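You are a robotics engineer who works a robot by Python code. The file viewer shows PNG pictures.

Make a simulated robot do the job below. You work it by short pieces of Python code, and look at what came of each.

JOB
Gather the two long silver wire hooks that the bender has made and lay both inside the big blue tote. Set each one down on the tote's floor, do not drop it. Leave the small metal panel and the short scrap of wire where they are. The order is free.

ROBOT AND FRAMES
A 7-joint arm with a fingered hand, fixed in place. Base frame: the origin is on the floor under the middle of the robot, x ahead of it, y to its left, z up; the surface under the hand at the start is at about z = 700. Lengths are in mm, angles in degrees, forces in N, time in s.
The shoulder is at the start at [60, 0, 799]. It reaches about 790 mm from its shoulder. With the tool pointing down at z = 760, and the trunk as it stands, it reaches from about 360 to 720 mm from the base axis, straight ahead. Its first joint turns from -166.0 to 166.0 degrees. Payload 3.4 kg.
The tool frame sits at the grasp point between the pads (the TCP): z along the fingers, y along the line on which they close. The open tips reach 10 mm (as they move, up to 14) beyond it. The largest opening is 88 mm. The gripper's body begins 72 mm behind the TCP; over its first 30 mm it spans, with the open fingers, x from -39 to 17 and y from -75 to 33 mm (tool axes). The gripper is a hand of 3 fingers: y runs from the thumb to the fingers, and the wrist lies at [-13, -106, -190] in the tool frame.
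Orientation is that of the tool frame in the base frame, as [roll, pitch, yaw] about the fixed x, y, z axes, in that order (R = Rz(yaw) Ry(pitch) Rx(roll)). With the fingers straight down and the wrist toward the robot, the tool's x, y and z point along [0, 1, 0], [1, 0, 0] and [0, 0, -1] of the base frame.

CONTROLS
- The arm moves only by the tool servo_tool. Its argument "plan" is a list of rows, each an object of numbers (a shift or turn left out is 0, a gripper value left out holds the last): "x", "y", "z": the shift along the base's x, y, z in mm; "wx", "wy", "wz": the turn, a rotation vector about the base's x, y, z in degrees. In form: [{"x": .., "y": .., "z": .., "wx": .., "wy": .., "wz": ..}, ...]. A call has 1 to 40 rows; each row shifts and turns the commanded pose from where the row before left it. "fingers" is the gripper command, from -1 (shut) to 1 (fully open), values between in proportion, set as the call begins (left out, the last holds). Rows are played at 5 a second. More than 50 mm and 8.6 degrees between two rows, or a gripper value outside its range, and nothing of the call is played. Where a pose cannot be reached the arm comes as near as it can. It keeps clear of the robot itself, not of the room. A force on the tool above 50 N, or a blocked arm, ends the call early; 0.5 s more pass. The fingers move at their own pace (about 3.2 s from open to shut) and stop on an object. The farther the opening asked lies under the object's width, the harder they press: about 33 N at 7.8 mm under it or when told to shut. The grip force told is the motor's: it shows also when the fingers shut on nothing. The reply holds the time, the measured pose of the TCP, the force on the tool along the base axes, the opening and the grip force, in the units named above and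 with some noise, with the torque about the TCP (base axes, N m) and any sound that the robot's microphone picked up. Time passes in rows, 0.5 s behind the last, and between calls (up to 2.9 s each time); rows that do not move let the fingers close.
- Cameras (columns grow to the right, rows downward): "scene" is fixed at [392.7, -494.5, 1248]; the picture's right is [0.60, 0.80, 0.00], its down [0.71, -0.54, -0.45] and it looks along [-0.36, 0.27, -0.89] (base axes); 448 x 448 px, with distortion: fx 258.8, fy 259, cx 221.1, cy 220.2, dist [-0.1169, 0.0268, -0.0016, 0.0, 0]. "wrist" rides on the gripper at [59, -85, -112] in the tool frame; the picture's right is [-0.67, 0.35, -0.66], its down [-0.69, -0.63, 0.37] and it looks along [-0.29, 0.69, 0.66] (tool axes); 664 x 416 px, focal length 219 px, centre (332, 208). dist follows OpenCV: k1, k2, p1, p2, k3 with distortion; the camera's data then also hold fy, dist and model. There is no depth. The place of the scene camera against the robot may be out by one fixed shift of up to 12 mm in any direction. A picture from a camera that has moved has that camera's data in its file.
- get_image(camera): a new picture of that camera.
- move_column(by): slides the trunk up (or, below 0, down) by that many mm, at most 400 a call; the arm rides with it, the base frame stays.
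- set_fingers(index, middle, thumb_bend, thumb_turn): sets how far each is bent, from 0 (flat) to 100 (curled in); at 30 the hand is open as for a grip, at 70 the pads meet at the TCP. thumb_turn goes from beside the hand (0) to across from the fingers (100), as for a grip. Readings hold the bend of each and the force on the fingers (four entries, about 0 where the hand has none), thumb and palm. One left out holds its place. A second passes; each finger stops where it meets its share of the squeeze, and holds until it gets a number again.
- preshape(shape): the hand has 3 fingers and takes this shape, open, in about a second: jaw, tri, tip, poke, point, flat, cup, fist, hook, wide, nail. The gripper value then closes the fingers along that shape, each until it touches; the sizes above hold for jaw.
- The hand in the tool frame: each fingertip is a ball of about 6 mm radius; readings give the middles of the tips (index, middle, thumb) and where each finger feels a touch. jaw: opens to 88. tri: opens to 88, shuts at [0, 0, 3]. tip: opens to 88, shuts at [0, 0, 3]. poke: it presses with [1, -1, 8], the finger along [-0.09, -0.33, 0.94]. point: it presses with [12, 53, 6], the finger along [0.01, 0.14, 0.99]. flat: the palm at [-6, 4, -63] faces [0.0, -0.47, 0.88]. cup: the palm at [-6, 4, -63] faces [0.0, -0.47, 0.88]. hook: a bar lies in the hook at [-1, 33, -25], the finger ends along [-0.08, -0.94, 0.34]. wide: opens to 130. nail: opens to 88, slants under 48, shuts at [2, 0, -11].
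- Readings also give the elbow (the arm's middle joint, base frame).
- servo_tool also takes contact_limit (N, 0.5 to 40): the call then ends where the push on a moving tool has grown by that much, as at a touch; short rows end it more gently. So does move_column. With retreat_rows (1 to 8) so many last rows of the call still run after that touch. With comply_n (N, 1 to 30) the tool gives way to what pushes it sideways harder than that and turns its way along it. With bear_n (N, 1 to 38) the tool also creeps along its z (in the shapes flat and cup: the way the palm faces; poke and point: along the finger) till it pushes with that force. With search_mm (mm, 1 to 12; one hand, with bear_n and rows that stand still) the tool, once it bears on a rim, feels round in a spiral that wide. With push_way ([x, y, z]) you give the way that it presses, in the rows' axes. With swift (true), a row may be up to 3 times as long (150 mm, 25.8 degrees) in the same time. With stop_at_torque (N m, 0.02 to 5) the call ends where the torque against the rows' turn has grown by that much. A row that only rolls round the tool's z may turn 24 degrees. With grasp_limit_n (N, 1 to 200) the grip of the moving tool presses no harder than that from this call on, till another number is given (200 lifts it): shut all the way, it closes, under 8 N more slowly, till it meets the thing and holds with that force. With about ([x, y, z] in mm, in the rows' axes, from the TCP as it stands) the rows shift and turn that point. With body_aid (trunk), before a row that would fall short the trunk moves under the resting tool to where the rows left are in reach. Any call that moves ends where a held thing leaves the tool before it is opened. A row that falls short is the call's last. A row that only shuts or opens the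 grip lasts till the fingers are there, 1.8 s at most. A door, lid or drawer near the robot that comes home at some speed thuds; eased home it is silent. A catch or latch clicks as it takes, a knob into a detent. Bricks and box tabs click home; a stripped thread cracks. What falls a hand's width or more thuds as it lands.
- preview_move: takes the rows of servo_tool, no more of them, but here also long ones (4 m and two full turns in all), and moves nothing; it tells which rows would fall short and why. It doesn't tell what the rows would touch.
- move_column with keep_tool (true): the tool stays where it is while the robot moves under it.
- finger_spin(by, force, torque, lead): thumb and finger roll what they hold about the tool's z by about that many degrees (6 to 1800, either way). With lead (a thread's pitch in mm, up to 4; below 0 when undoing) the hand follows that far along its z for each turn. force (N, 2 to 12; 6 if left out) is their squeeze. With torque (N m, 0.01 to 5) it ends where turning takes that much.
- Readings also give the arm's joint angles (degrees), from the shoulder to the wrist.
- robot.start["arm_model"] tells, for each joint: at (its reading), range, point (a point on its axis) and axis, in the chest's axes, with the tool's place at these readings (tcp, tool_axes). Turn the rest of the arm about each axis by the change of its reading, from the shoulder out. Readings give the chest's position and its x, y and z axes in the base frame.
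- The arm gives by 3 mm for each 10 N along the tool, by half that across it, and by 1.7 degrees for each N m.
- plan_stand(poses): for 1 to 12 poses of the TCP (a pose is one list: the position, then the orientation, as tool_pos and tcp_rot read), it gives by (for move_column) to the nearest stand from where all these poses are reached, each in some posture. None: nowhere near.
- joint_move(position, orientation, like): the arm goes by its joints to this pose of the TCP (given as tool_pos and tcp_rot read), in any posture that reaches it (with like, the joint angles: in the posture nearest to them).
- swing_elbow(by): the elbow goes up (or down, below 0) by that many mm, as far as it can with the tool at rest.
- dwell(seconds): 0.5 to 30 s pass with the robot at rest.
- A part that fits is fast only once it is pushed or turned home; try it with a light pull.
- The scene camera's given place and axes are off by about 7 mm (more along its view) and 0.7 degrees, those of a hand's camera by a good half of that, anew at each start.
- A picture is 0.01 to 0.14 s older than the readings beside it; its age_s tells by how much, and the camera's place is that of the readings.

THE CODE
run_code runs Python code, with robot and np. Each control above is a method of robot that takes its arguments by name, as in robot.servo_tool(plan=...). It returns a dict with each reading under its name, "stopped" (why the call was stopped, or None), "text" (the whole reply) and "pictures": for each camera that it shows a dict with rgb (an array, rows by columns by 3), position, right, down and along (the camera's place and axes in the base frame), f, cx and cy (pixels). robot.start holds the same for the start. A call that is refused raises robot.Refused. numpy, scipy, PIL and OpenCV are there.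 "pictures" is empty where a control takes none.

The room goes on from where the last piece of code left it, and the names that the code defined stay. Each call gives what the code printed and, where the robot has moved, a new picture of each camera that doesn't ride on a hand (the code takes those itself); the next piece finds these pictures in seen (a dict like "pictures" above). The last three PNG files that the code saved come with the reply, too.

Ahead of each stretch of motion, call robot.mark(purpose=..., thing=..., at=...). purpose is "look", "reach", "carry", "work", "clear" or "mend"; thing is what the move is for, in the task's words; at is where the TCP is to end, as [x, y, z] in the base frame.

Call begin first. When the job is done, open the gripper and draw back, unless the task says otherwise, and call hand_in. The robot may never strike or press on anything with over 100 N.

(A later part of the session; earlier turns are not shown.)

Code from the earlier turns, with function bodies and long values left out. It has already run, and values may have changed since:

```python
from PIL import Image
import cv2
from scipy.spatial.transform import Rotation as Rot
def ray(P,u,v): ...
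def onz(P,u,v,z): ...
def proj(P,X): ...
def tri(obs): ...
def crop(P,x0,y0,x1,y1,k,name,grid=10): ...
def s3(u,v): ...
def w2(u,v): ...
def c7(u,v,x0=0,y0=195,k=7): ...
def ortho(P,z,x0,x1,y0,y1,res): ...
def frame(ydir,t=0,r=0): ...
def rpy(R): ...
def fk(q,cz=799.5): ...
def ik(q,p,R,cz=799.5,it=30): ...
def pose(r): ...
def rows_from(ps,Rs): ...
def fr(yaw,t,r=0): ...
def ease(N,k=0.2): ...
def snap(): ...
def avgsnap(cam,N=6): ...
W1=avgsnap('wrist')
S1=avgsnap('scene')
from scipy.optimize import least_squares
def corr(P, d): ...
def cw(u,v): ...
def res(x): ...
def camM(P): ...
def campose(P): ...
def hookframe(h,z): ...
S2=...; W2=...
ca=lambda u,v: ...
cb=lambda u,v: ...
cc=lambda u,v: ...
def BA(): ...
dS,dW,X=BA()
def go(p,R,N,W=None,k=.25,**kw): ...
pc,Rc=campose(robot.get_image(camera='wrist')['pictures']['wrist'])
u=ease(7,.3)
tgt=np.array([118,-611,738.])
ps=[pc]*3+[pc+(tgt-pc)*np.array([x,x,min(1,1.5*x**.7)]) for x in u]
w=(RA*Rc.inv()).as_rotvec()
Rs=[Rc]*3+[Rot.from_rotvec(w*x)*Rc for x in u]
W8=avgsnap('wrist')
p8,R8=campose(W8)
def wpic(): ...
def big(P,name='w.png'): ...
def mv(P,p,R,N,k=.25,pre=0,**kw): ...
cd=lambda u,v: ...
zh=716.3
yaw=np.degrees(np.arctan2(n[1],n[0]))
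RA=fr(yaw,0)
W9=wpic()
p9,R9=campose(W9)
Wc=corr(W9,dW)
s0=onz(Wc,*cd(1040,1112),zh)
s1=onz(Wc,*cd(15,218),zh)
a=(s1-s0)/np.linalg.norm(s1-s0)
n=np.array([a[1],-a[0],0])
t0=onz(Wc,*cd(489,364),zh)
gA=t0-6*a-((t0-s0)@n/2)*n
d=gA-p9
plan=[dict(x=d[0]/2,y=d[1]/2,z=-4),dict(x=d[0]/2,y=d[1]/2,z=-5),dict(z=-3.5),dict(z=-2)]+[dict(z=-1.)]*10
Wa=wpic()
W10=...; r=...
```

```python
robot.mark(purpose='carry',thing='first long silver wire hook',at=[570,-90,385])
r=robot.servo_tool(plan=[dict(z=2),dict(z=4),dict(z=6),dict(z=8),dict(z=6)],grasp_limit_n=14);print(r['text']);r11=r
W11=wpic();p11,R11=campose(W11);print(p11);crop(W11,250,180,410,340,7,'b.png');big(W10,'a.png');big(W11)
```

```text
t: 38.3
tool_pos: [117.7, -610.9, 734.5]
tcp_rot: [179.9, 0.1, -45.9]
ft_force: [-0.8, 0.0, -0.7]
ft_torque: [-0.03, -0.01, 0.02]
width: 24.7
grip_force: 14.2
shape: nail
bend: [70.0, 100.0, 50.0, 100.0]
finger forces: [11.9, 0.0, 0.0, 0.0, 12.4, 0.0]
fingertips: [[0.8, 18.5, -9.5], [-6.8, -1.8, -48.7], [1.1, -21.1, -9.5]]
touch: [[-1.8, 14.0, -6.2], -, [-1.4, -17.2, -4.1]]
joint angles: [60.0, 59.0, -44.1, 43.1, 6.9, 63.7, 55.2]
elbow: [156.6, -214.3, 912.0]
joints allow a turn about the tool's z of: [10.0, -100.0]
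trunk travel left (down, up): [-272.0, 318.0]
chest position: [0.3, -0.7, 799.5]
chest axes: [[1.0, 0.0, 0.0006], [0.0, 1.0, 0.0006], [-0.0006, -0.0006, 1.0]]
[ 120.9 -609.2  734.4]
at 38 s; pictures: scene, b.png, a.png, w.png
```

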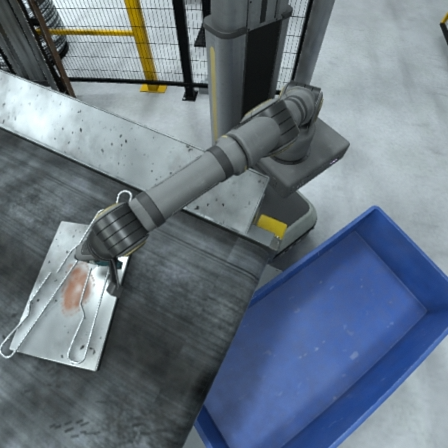

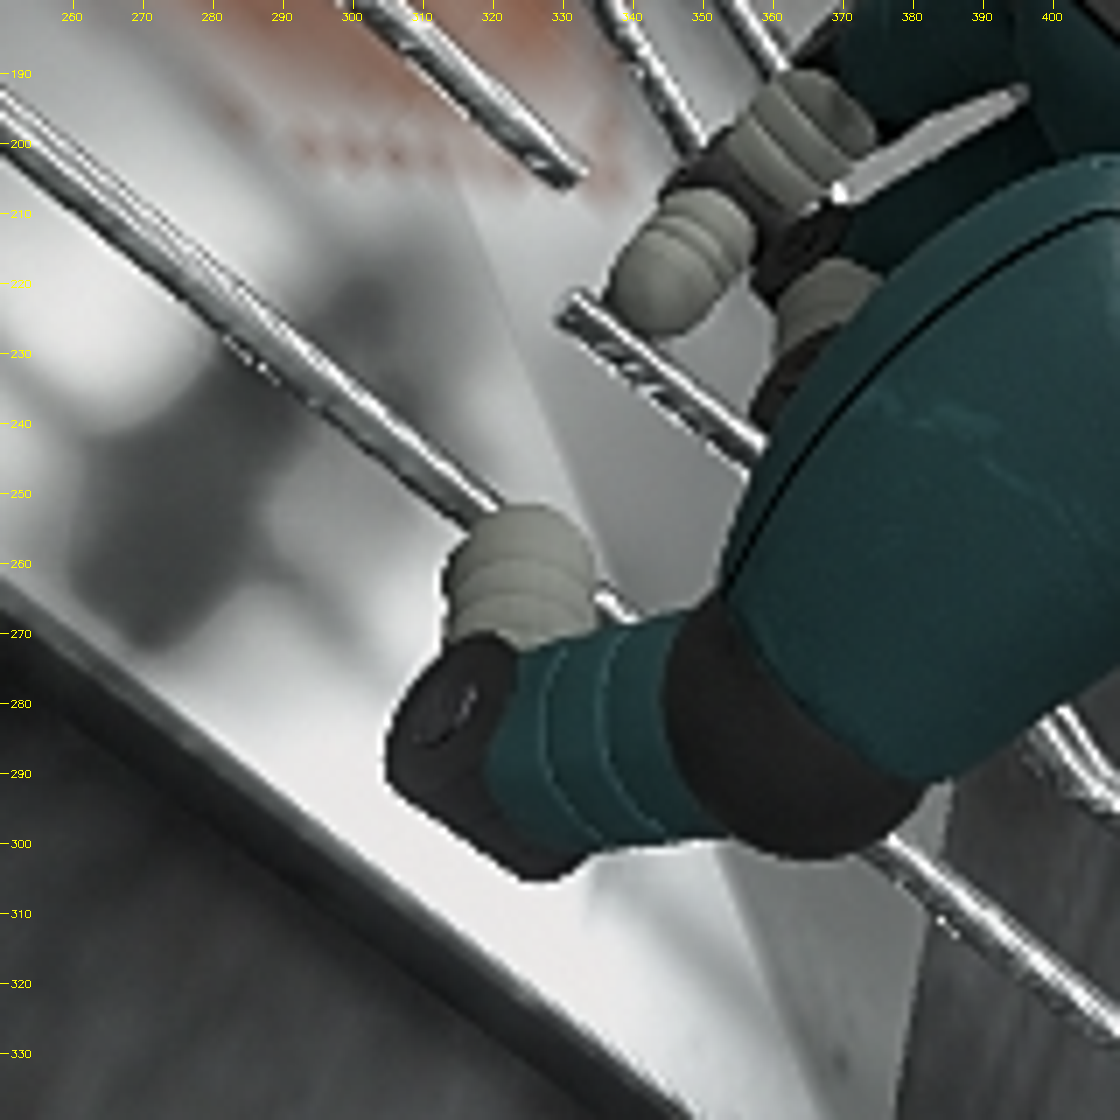

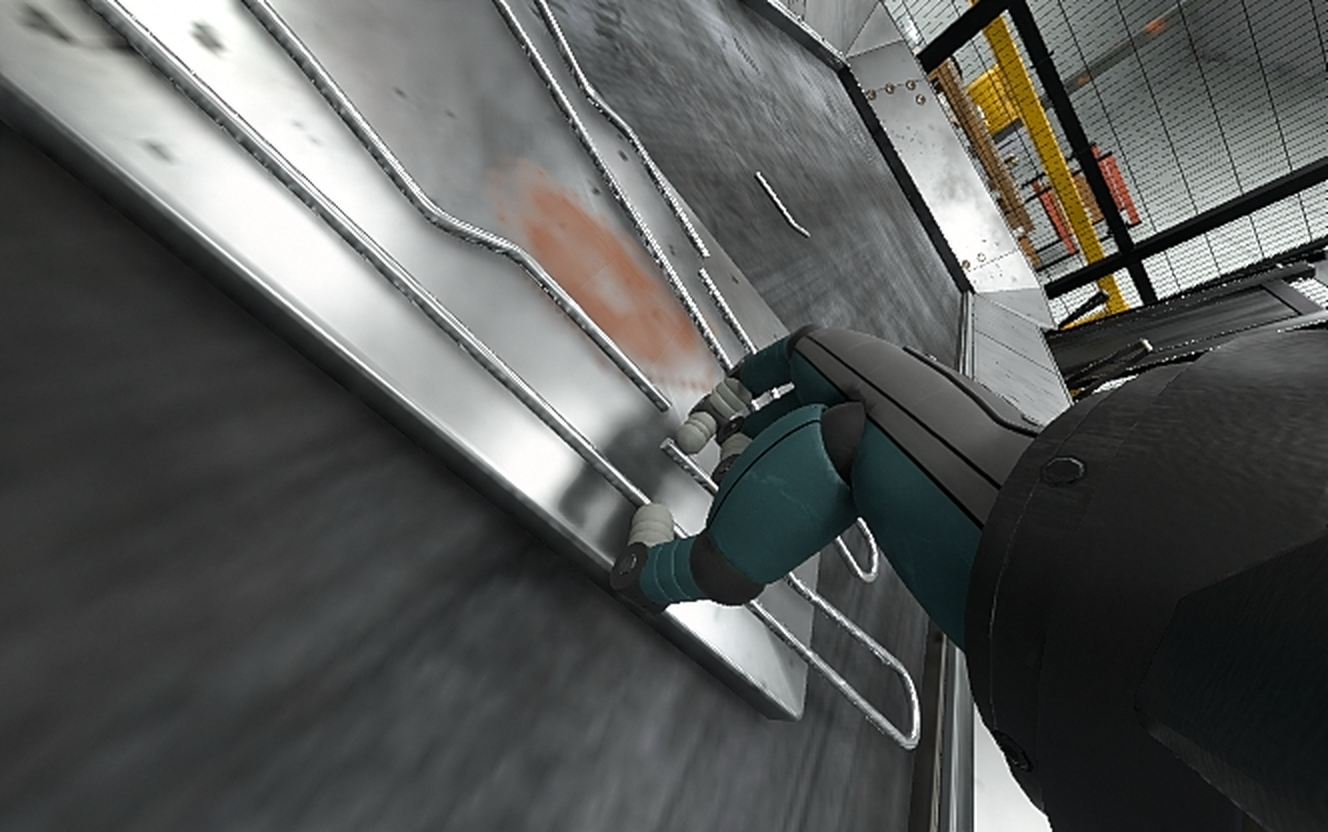

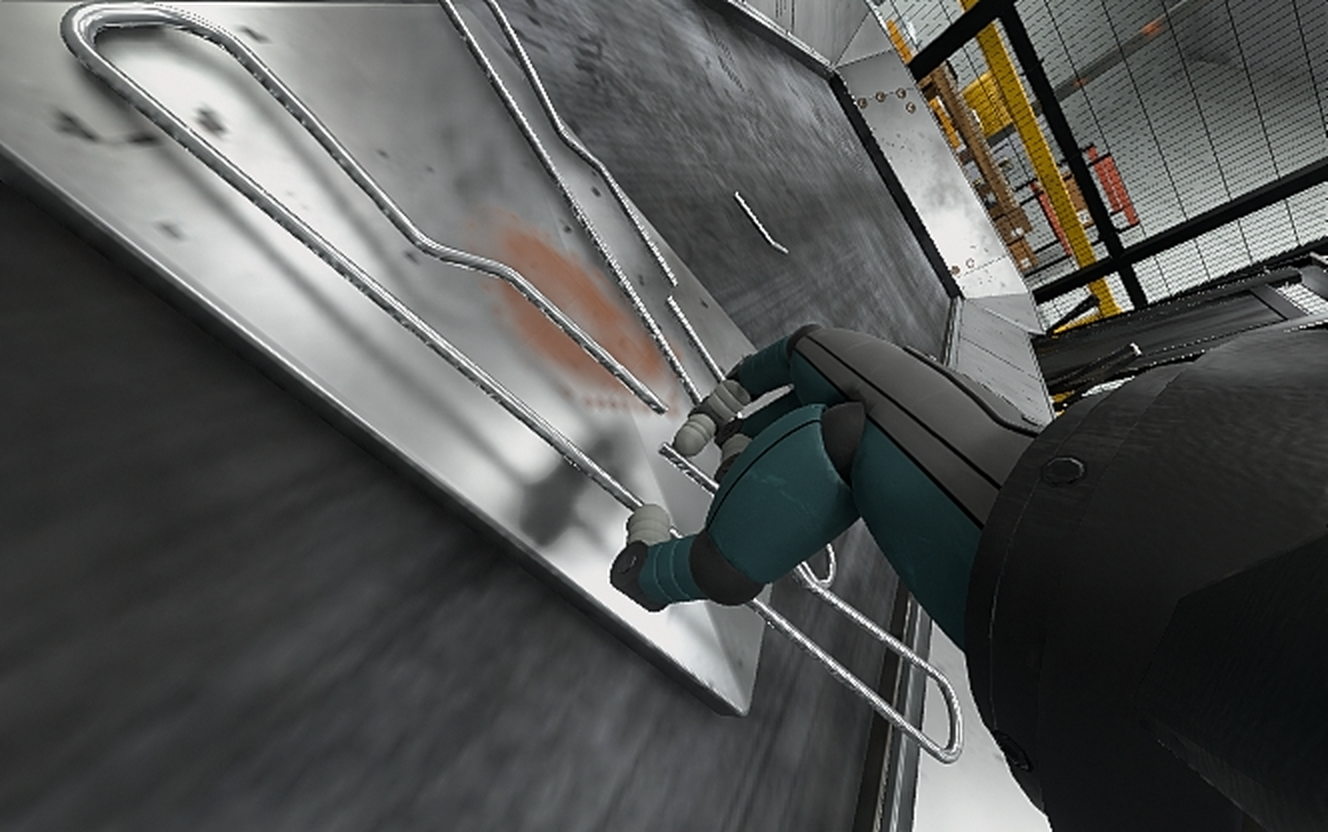

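```python
S11=seen['scene'];crop(S11,40,175,160,385,6,'s.png');crop(W11,20,0,160,90,9,'a.png')
# hook outline from the flat picture W8
Wc=corr(W8,dW)
px=[(620,466),(680,516),(745,586),(820,637),(846,660),(858,690),(857,716),(846,722),(830,712),(700,604),(630,552),(300,296),(100,132),(40,80),(16,48),(14,26),(36,14),(90,18),(150,38),(190,62),(290,166),(385,266),(410,281),(462,295),(485,309),(618,433)]
M=np.array([onz(Wc,*w2(*p_),716.3) for p_ in px])
a8=M[12]-M[8];a8/=np.linalg.norm(a8);n8=np.array([a8[1],-a8[0],0]);o8=M[0]-((M[0]-M[10])@n8)*n8
HM=np.stack([(M-o8)@a8,(M-o8)@n8,0*M[:,0]],1);print(HM[:,:2].T)
HM=np.insert(HM,2,[[-60,29,0],[-79,21,0]],0)
L=np.linalg.norm(np.diff(HM,axis=0),axis=1);print('COM',(L@(HM[1:]+HM[:-1])/2)/L.sum(),L.sum())
def dense(H,k=1.):
    return np.concatenate([np.linspace(H[i],H[i+1],max(2,int(np.linalg.norm(H[i+1]-H[i])/k)),endpoint=False) for i in range(len(H)-1)]+[H[-1:]])
HD=dense(HM,.25)
def fit_hook(P,pts,tips,x0=None):
    p,R=campose(P);C=corr(P,dW)
    def X_(x,H): return p+R.apply(Rot.from_rotvec(x[3:],degrees=True).apply(H)+x[:3])
    def res(x):
        uv=proj(C,X_(x,HD));o=[np.min(np.linalg.norm(uv-np.array(w2(*q_)),axis=1)) for q_ in pts]
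        return np.r_[o,(uv[[0,-1]]-np.array([w2(*q_) for q_ in tips])).ravel()]
    s=least_squares(res,x0 if x0 is not None else [7,-14,-5,0,-5,0],diff_step=None,x_scale=1,jac='3-point')
    return s.x,s.cost,X_(s.x,HM)
x,c,XH=fit_hook(W11,[(630,499),(400,312),(200,150),(100,68),(76,32),(100,12),(170,14),(235,45),(330,150),(425,246),(505,272),(590,346),(770,616),(900,722),(945,755),(957,720),(935,675),(850,612)],[(663,447),(662,409)])
print(x,c);print(XH[[0,8,17,18,-1]])
```

```text
[[   0.   -35.9  -82.9 -142.7 -166.9 -179.  -178.5 -168.8 -155.   -60.   -20.1  110.5  163.4  177.3  185.2  190.4  193.2  191.8  185.6  178.   143.7  106.5
    98.8   85.9   77.5    7.8]
 [  27.2   28.2   22.7   29.1   29.    19.5    7.2    0.8   -0.4    1.3    0.    -1.6   -0.4    0.5    3.1    7.3   13.7   23.4   31.5   34.6   30.4   25.5
    27.6   38.2   40.6   39.4]]
COM [ 7.9 15.4  0. ] 780.1712744659098
[  7.3 -14.4  -4.1  -2.7  -6.7   0.8] 16.04776422878861
[[ 116.6 -623.1  739.7]
 [   9.8 -480.1  759.7]
 [ 260.5 -747.3  716.6]
 [ 257.7 -753.7  716.6]
 [ 113.1 -637.1  739.4]]
at 38 s; pictures: s.png, a.png
```

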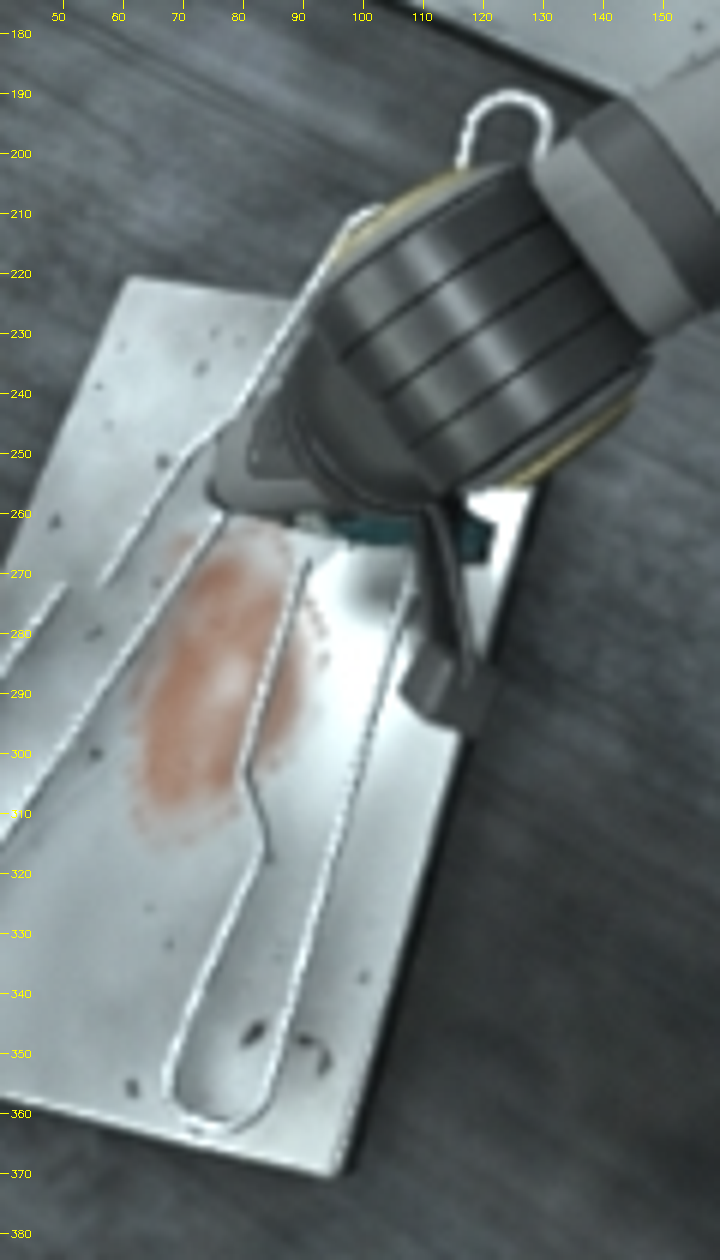

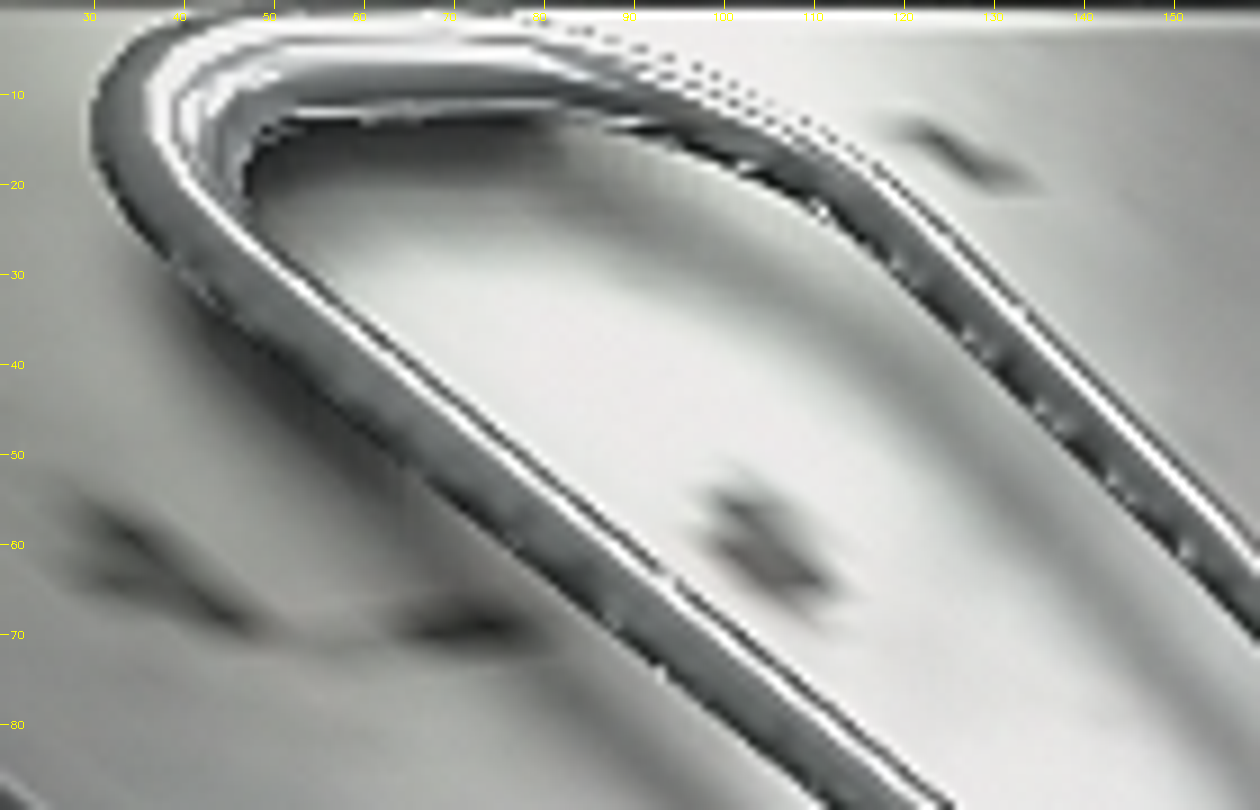

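```python
r=robot.servo_tool(plan=[dict(z=0),dict(z=0),dict(z=2),dict(z=4),dict(z=3)],fingers=-1,grasp_limit_n=28);print(r['text']);r12=r
W12=wpic();p12,R12=campose(W12);print(p12);crop(W12,250,180,410,340,7,'b.png');big(W12)
```

```text
t: 39.6
tool_pos: [117.9, -611.4, 743.7]
tcp_rot: [179.9, 0.1, -45.9]
ft_force: [-0.1, -0.9, -1.9]
ft_torque: [-0.03, 0.01, -0.04]
width: 23.4
grip_force: 27.8
shape: nail
bend: [70.0, 100.0, 50.0, 100.0]
finger forces: [23.7, 0.0, 0.0, 0.1, 24.4, 0.1]
fingertips: [[0.8, 18.5, -9.5], [-6.8, -1.8, -48.7], [1.0, -22.1, -10.1]]
touch: [[-1.7, 14.2, -6.0], -, [-1.3, -18.0, -4.0]]
joint angles: [60.6, 58.9, -44.0, 41.3, 6.9, 65.3, 54.8]
elbow: [154.5, -215.7, 910.3]
joints allow a turn about the tool's z of: [10.0, -100.0]
trunk travel left (down, up): [-272.0, 318.0]
chest position: [0.3, -0.7, 799.5]
chest axes: [[1.0, 0.0, 0.0006], [0.0, 1.0, 0.0006], [-0.0006, -0.0006, 1.0]]
[ 120.5 -610.3  742.8]
at 40 s; pictures: scene, b.png, w.png
```

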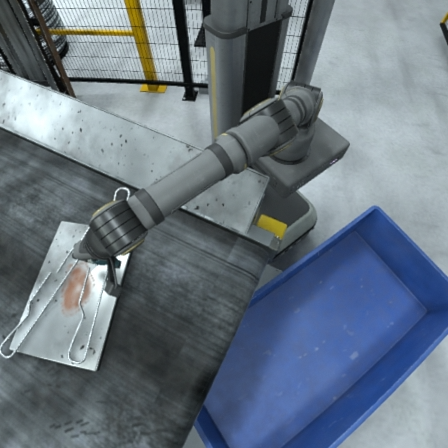

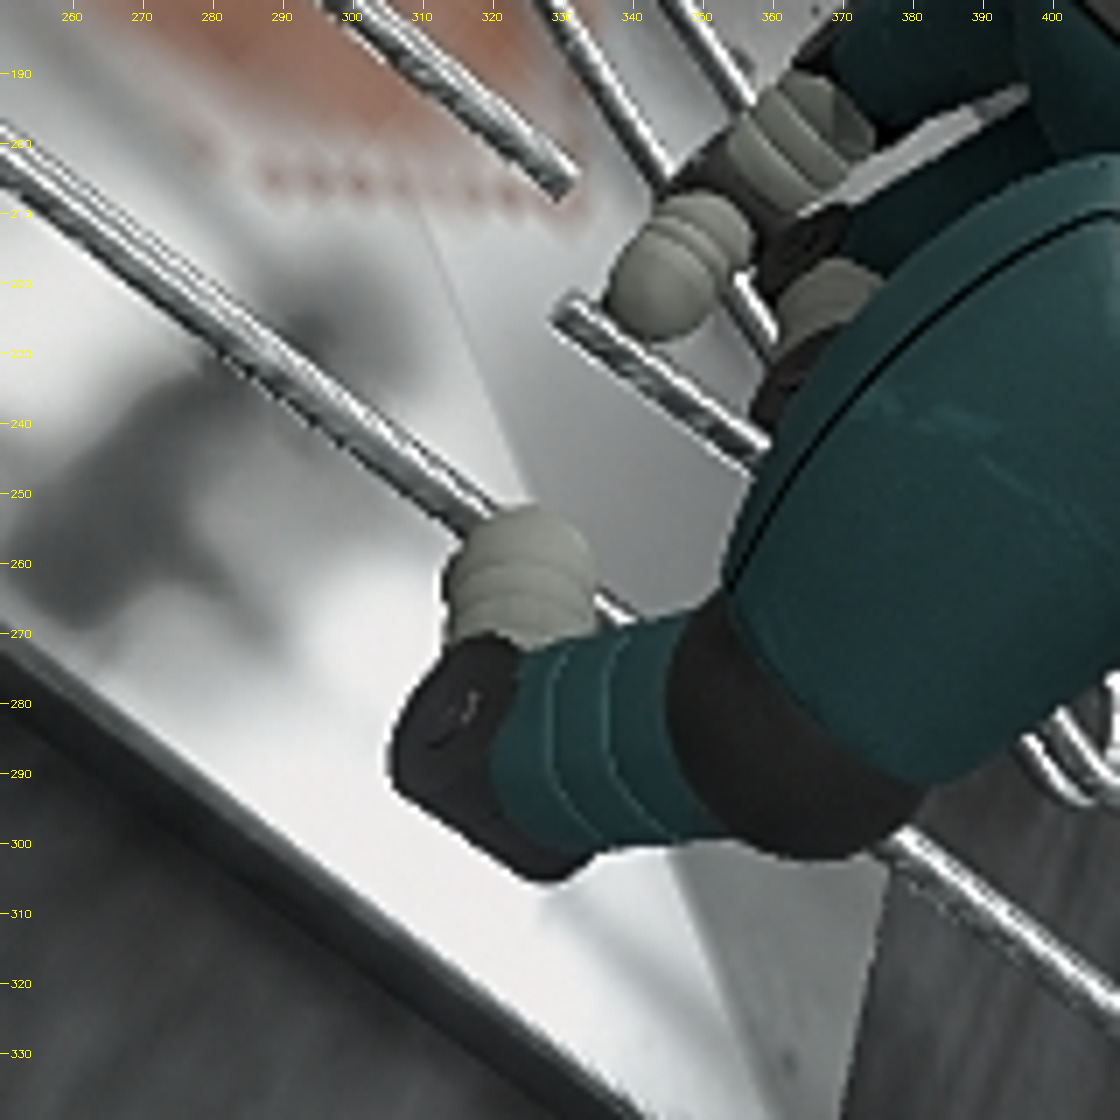

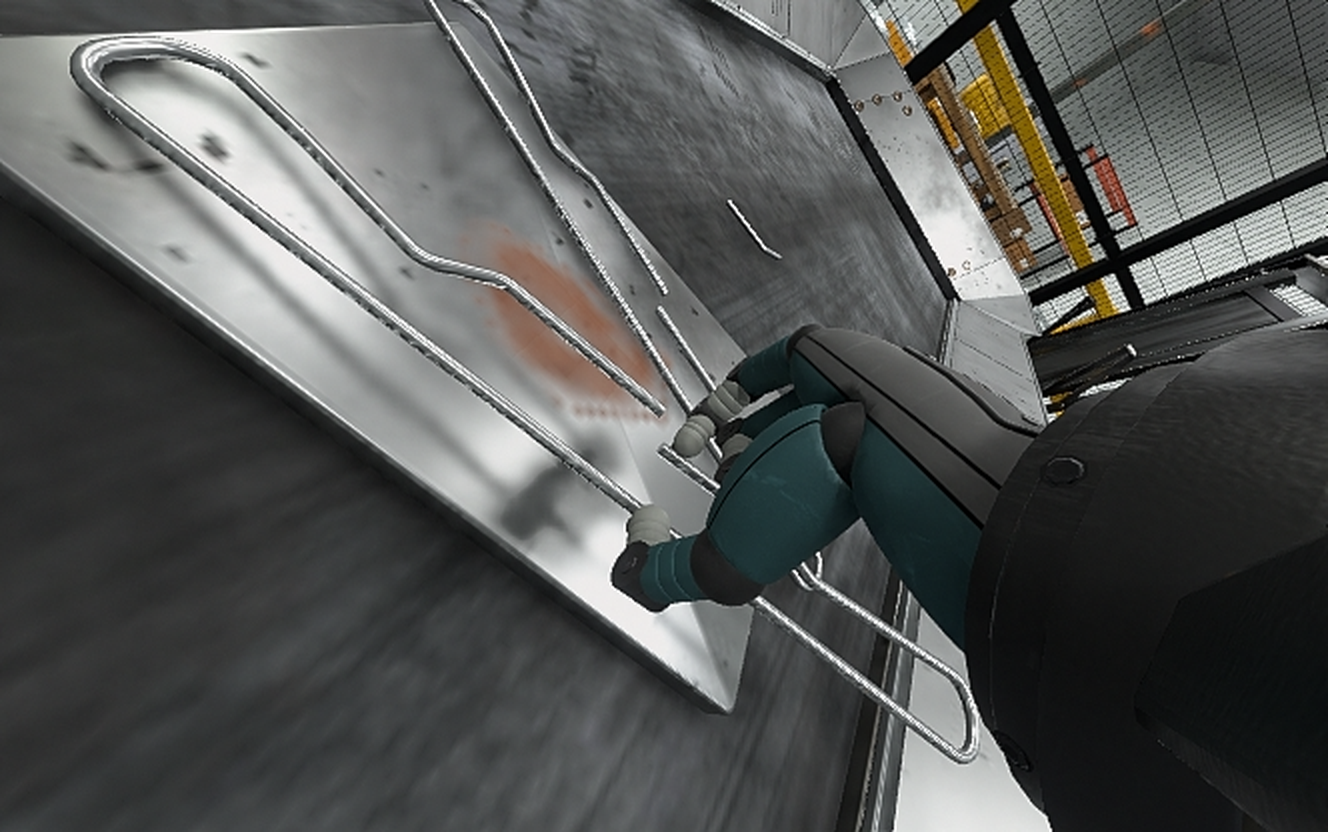

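```python
x,c,XH=fit_hook(W12,[(630,502),(400,325),(200,171),(110,103),(84,68),(110,46),(170,47),(235,73),(330,168),(425,259),(505,283),(590,352),(770,612),(900,713),(958,756),(973,720),(950,676),(850,606)],[(661,449),(661,411)],x0=x)
print(x,c);print(XH[[0,8,17,18,-1]]);x12=x
def totool(P,X):p,R=campose(P);return R.inv().apply(X-p)
print('90 DIP',totool(W1,tri([(corr(S1,dS),192.5,158),(corr(W1,dW),356,233)])[0]),'PIP',totool(W1,tri([(corr(S1,dS),202,167),(corr(W1,dW),368,210)])[0]))
print('93 DIP',totool(W2,tri([(corr(S2,dS),*cc(497,622)),(corr(W2,dW),*cb(665,455))])[0]),'PIP',totool(W2,tri([(corr(S2,dS),*cc(410,570)),(corr(W2,dW),*cb(710,335))])[0]))
def onx(P,u,v,x):
    p,R=campose(P);o,d=ray(corr(P,dW),u,v);o=R.inv().apply(o-p);d=R.inv().apply(d);return o+d*(x-o[0])/d[0]
for xx in(-3,-5):print('side caps 93',onx(W9,*cd(752,368),xx),onx(W9,*cd(818,210),xx),'100 PIP',onx(W12,*cd(810,240),xx), '99 DIP',onx(W10,*cd(795,385),xx))
crop(W12,335,185,400,260,14,'b.png',5);crop(W9,335,185,400,260,14,'a.png',5);
```

```text
[  6.9 -14.9  -3.5  -2.6  -9.1   0.6] 11.663220581821214
[[ 116.3 -623.6  747.5]
 [  10.  -481.5  774.9]
 [ 259.5 -746.9  716.5]
 [ 256.7 -753.3  716.4]
 [ 112.8 -637.7  746.9]]
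90 DIP [ -8.2   7.1 -20.1] PIP [ -8.2  30.5 -23.7]
93 DIP [ -8.1   5.2 -24.5] PIP [-14.6  36.9 -16.2]
side caps 93 [ -3.    3.6 -25.6] [ -3.   26.5 -26.6] 100 PIP [ -3.   21.4 -27.1] 99 DIP [ -3.   -1.5 -32.6]
side caps 93 [ -5.    6.6 -22.7] [ -5.   30.2 -23.8] 100 PIP [ -5.   25.  -24.3] 99 DIP [ -5.    1.4 -30. ]
at 40 s; pictures: b.png, a.png
```

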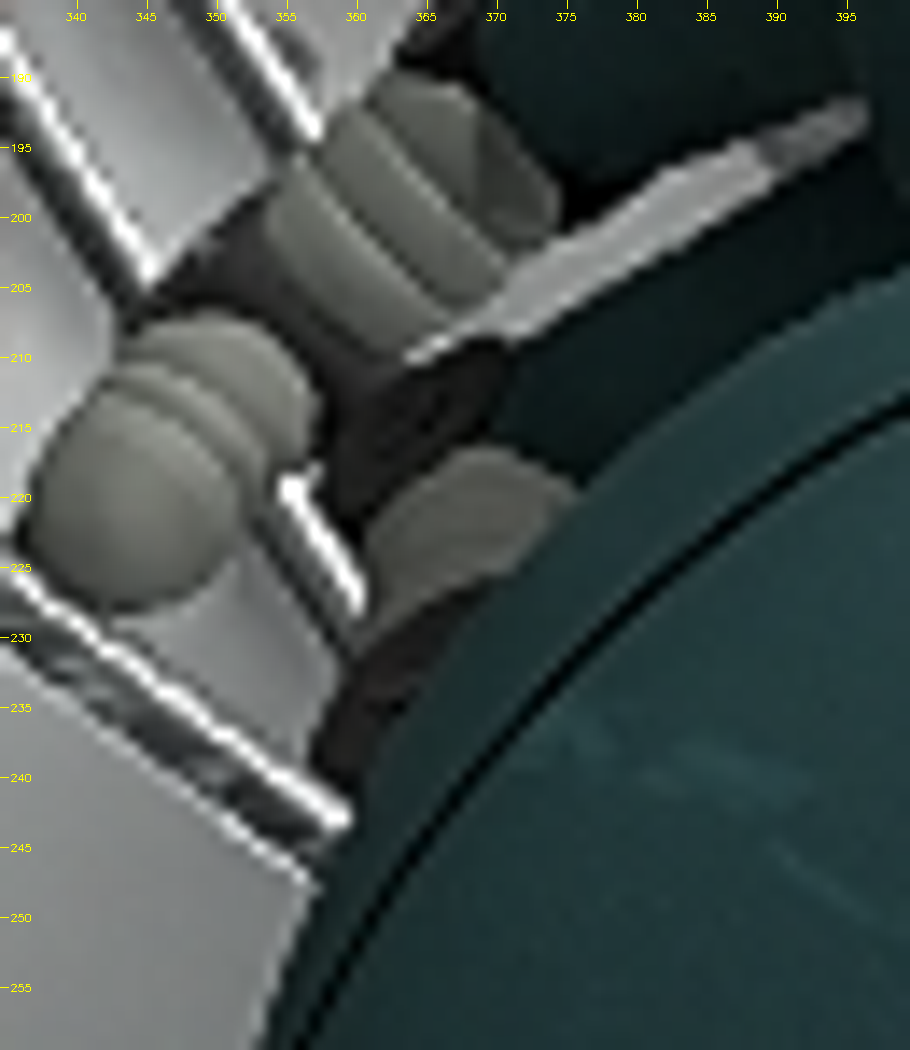

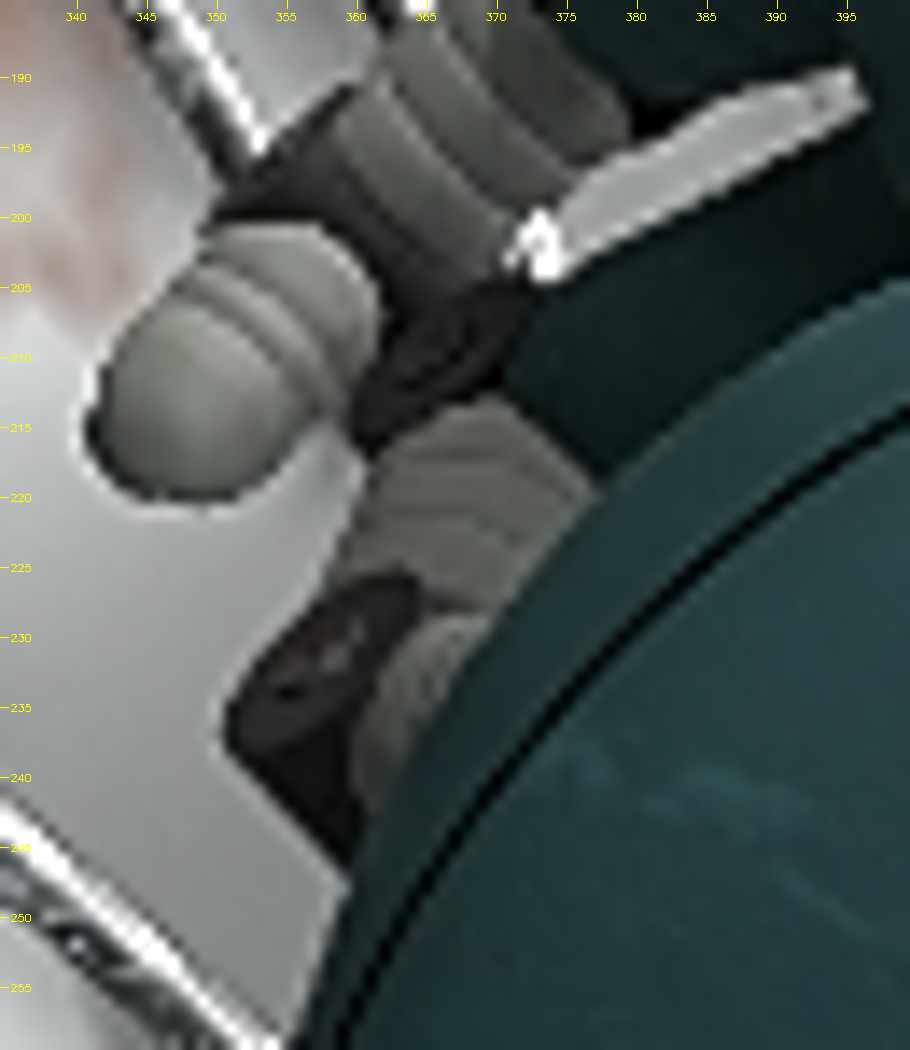

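```python
robot.mark(purpose='mend',thing='first long silver wire hook',at=[120,-610,724])
r=robot.servo_tool(plan=[dict(z=-5),dict(z=-9),dict(z=-5)]);print(r['finger forces'])
r=robot.set_fingers(middle=84);print(r['text']);r13=r
W13=wpic();p13,R13=campose(W13);print(p13);crop(W13,250,180,410,340,7,'b.png');big(W13)
```

```text
[23.9, 0.0, 0.0, 0.0, 25.9, 0.0]
t: 41.4
tool_pos: [117.3, -611.1, 723.4]
tcp_rot: [179.9, 0.0, -45.9]
ft_force: [-0.3, 0.0, -0.2]
mean force: [0.04, -0.08, -0.81]
ft_torque: [-0.01, -0.03, 0.05]
width: 24.0
grip_force: 26.5
shape: fingers
bend: [70.0, 91.0, 50.0, 100.0]
finger forces: [26.3, 0.0, 0.0, 0.1, 28.2, 0.0]
fingertips: [[0.8, 18.5, -9.5], [-7.4, -8.5, -36.7], [2.4, -21.3, -10.3]]
touch: [[-1.6, 13.6, -5.4], -, [-1.4, -16.8, -3.6]]
joint angles: [59.4, 59.2, -44.0, 45.0, 6.8, 61.8, 55.6]
elbow: [158.9, -217.0, 911.2]
trunk travel left (down, up): [-272.0, 318.0]
chest position: [0.3, -0.7, 799.5]
chest axes: [[1.0, 0.0, 0.0006], [0.0, 1.0, 0.0006], [-0.0006, -0.0006, 1.0]]
[ 119.1 -609.8  724.5]
at 41 s; pictures: scene, b.png, w.png
```

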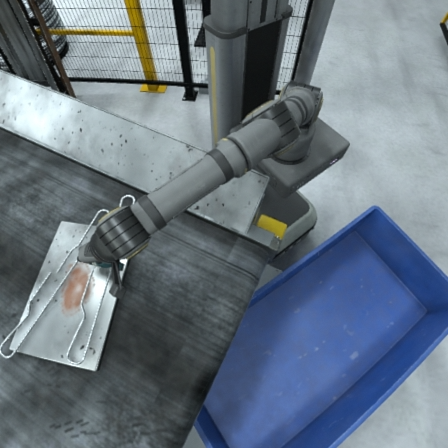

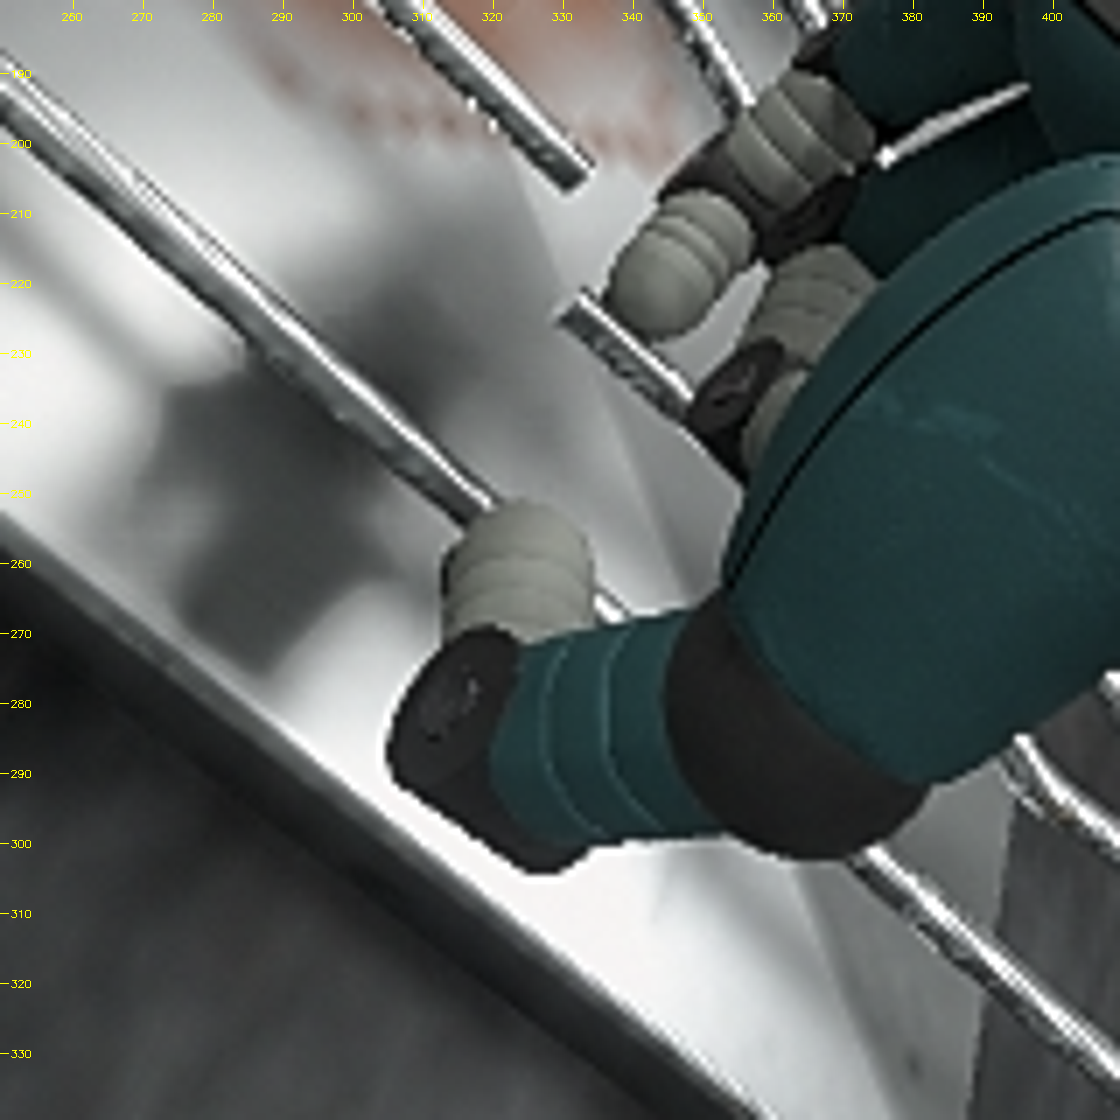

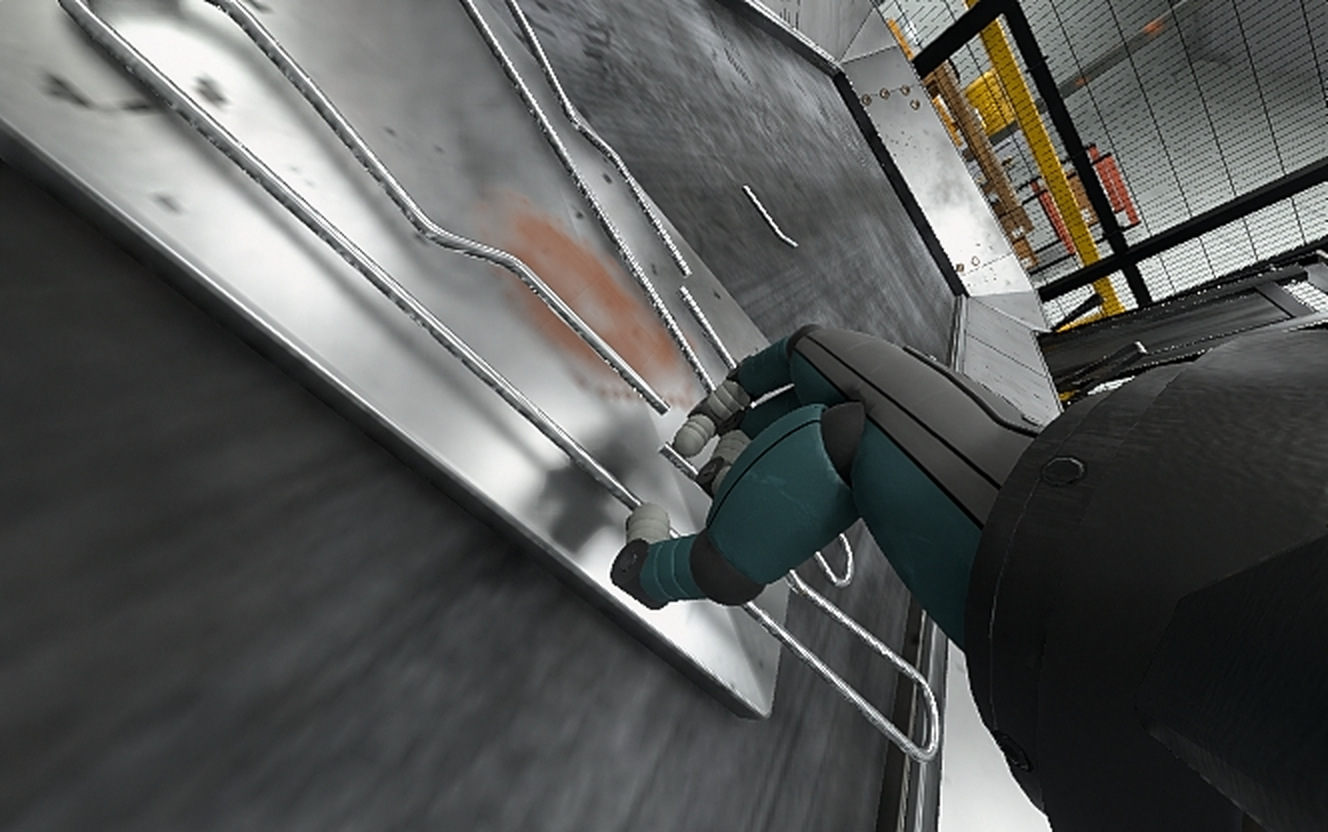

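```python
Wb=wpic();dd=np.abs(cv2.GaussianBlur(Wb['rgb'][215:250,345:375].astype('f4'),(3,3),0)-cv2.GaussianBlur(W13['rgb'][215:250,345:375].astype('f4'),(3,3),0)).mean();print(dd)
if dd<5:
    r=robot.set_fingers(middle=78);print(r['text']);r14=r
W14=wpic();p14,R14=campose(W14);print(p14);crop(W14,250,180,410,340,7,'b.png')
```

```text
2.3619246
t: 42.3
tool_pos: [117.3, -611.1, 723.4]
tcp_rot: [179.9, 0.0, -45.9]
ft_force: [-0.7, 1.0, -0.4]
mean force: [0.07, -0.05, -1.11]
ft_torque: [-0.04, 0.01, 0.02]
width: 23.9
grip_force: 27.3
shape: fingers
bend: [70.0, 83.0, 50.0, 100.0]
finger forces: [26.2, 0.0, 0.0, 0.0, 28.0, 0.1]
fingertips: [[0.8, 18.5, -9.5], [-7.3, -8.1, -18.4], [2.4, -21.3, -10.3]]
touch: [[-1.8, 14.6, -5.9], -, [-1.2, -16.5, -5.0]]
joint angles: [59.5, 59.2, -44.0, 45.0, 6.8, 61.8, 55.6]
elbow: [158.9, -217.0, 911.2]
trunk travel left (down, up): [-272.0, 318.0]
chest position: [0.3, -0.7, 799.5]
chest axes: [[1.0, 0.0, 0.0006], [0.0, 1.0, 0.0006], [-0.0006, -0.0006, 1.0]]
[ 119.1 -609.8  724.5]
at 42 s; pictures: scene, b.png
```

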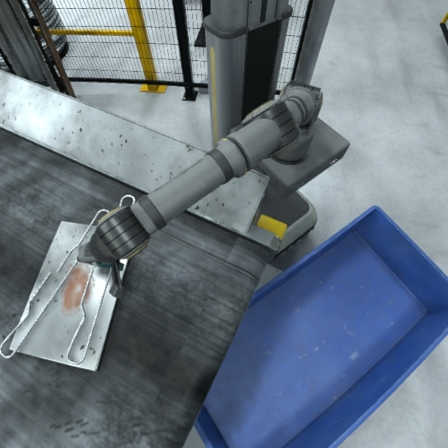

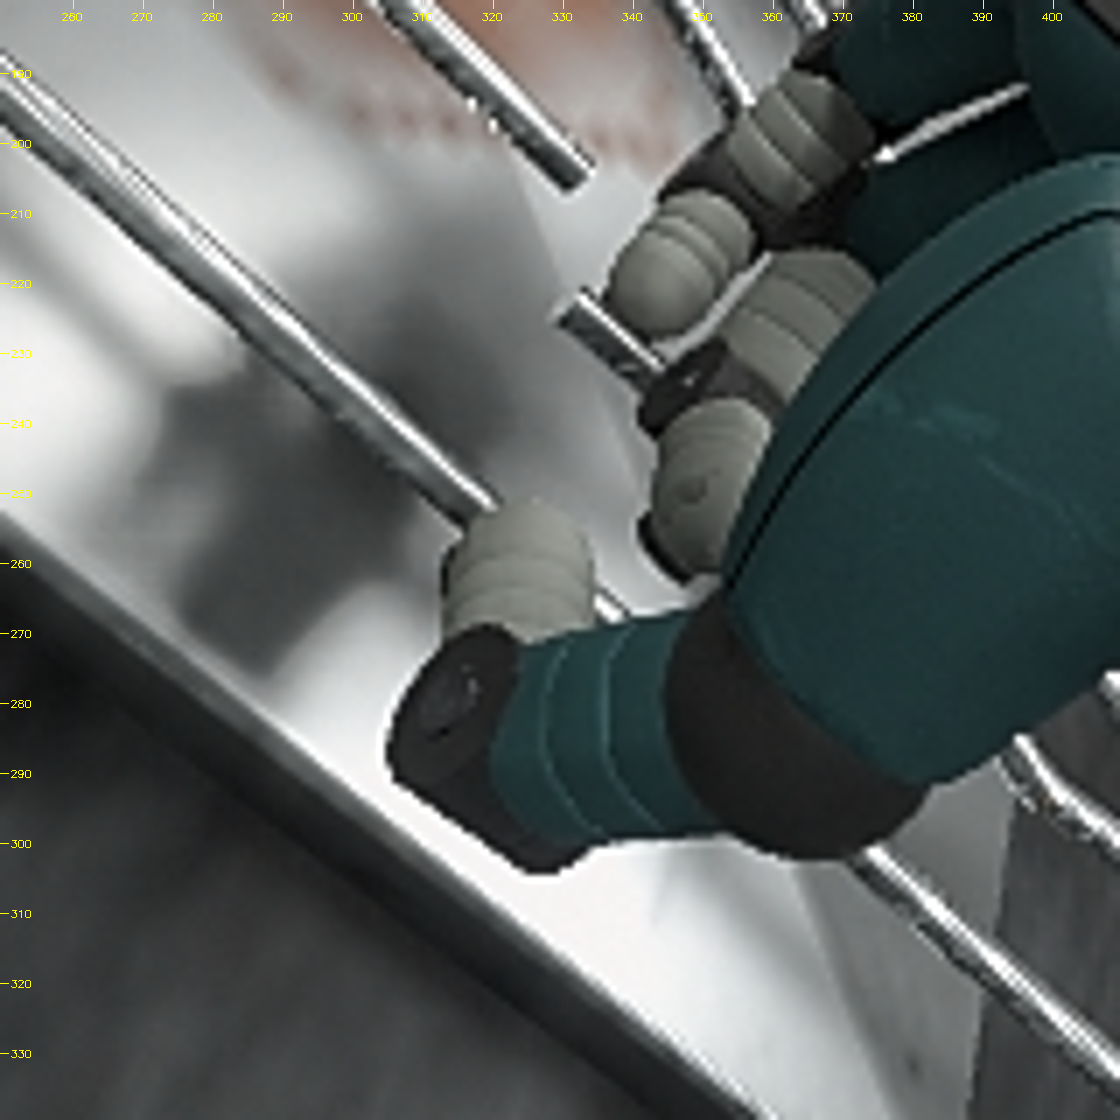

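```python
robot.mark(purpose='carry',thing='first long silver wire hook',at=[570,-90,385])
r=mv(W14,p14+[6,0,24],fr(-133,20),7);print(r['text']);r15=r
W15=wpic();p15,R15=campose(W15);print(p15);crop(W15,250,180,410,340,7,'b.png');big(W15)
```

```text
t: 44.3
tool_pos: [123.6, -608.4, 748.3]
tcp_rot: [179.8, -19.8, -42.8]
ft_force: [-0.4, 0.1, -0.5]
ft_torque: [0.01, -0.03, 0.0]
width: 0.0
grip_force: 0.0
shape: fingers
bend: [75.0, 78.0, 100.0, 100.0]
finger forces: [0.1, 0.0, 0.0, 0.1, 0.1, 0.0]
fingertips: [[3.2, 8.4, -13.1], [-8.9, -5.6, -9.6], [2.8, -0.5, -21.7]]
joint angles: [54.5, 42.3, -41.6, 72.6, 12.1, 35.3, 53.5]
elbow: [152.8, -169.1, 973.8]
joints allow a turn about the tool's z of: [40.0, -120.0]
trunk travel left (down, up): [-272.0, 318.0]
chest position: [0.3, -0.5, 799.5]
chest axes: [[1.0, 0.0, 0.0006], [0.0, 1.0, 0.0004], [-0.0006, -0.0004, 1.0]]
stopped in row 7: the held thing left the tool; the commanded pose is now the measured one
[ 125.9 -608.1  747.6]
at 44 s; pictures: scene, b.png, w.png
```

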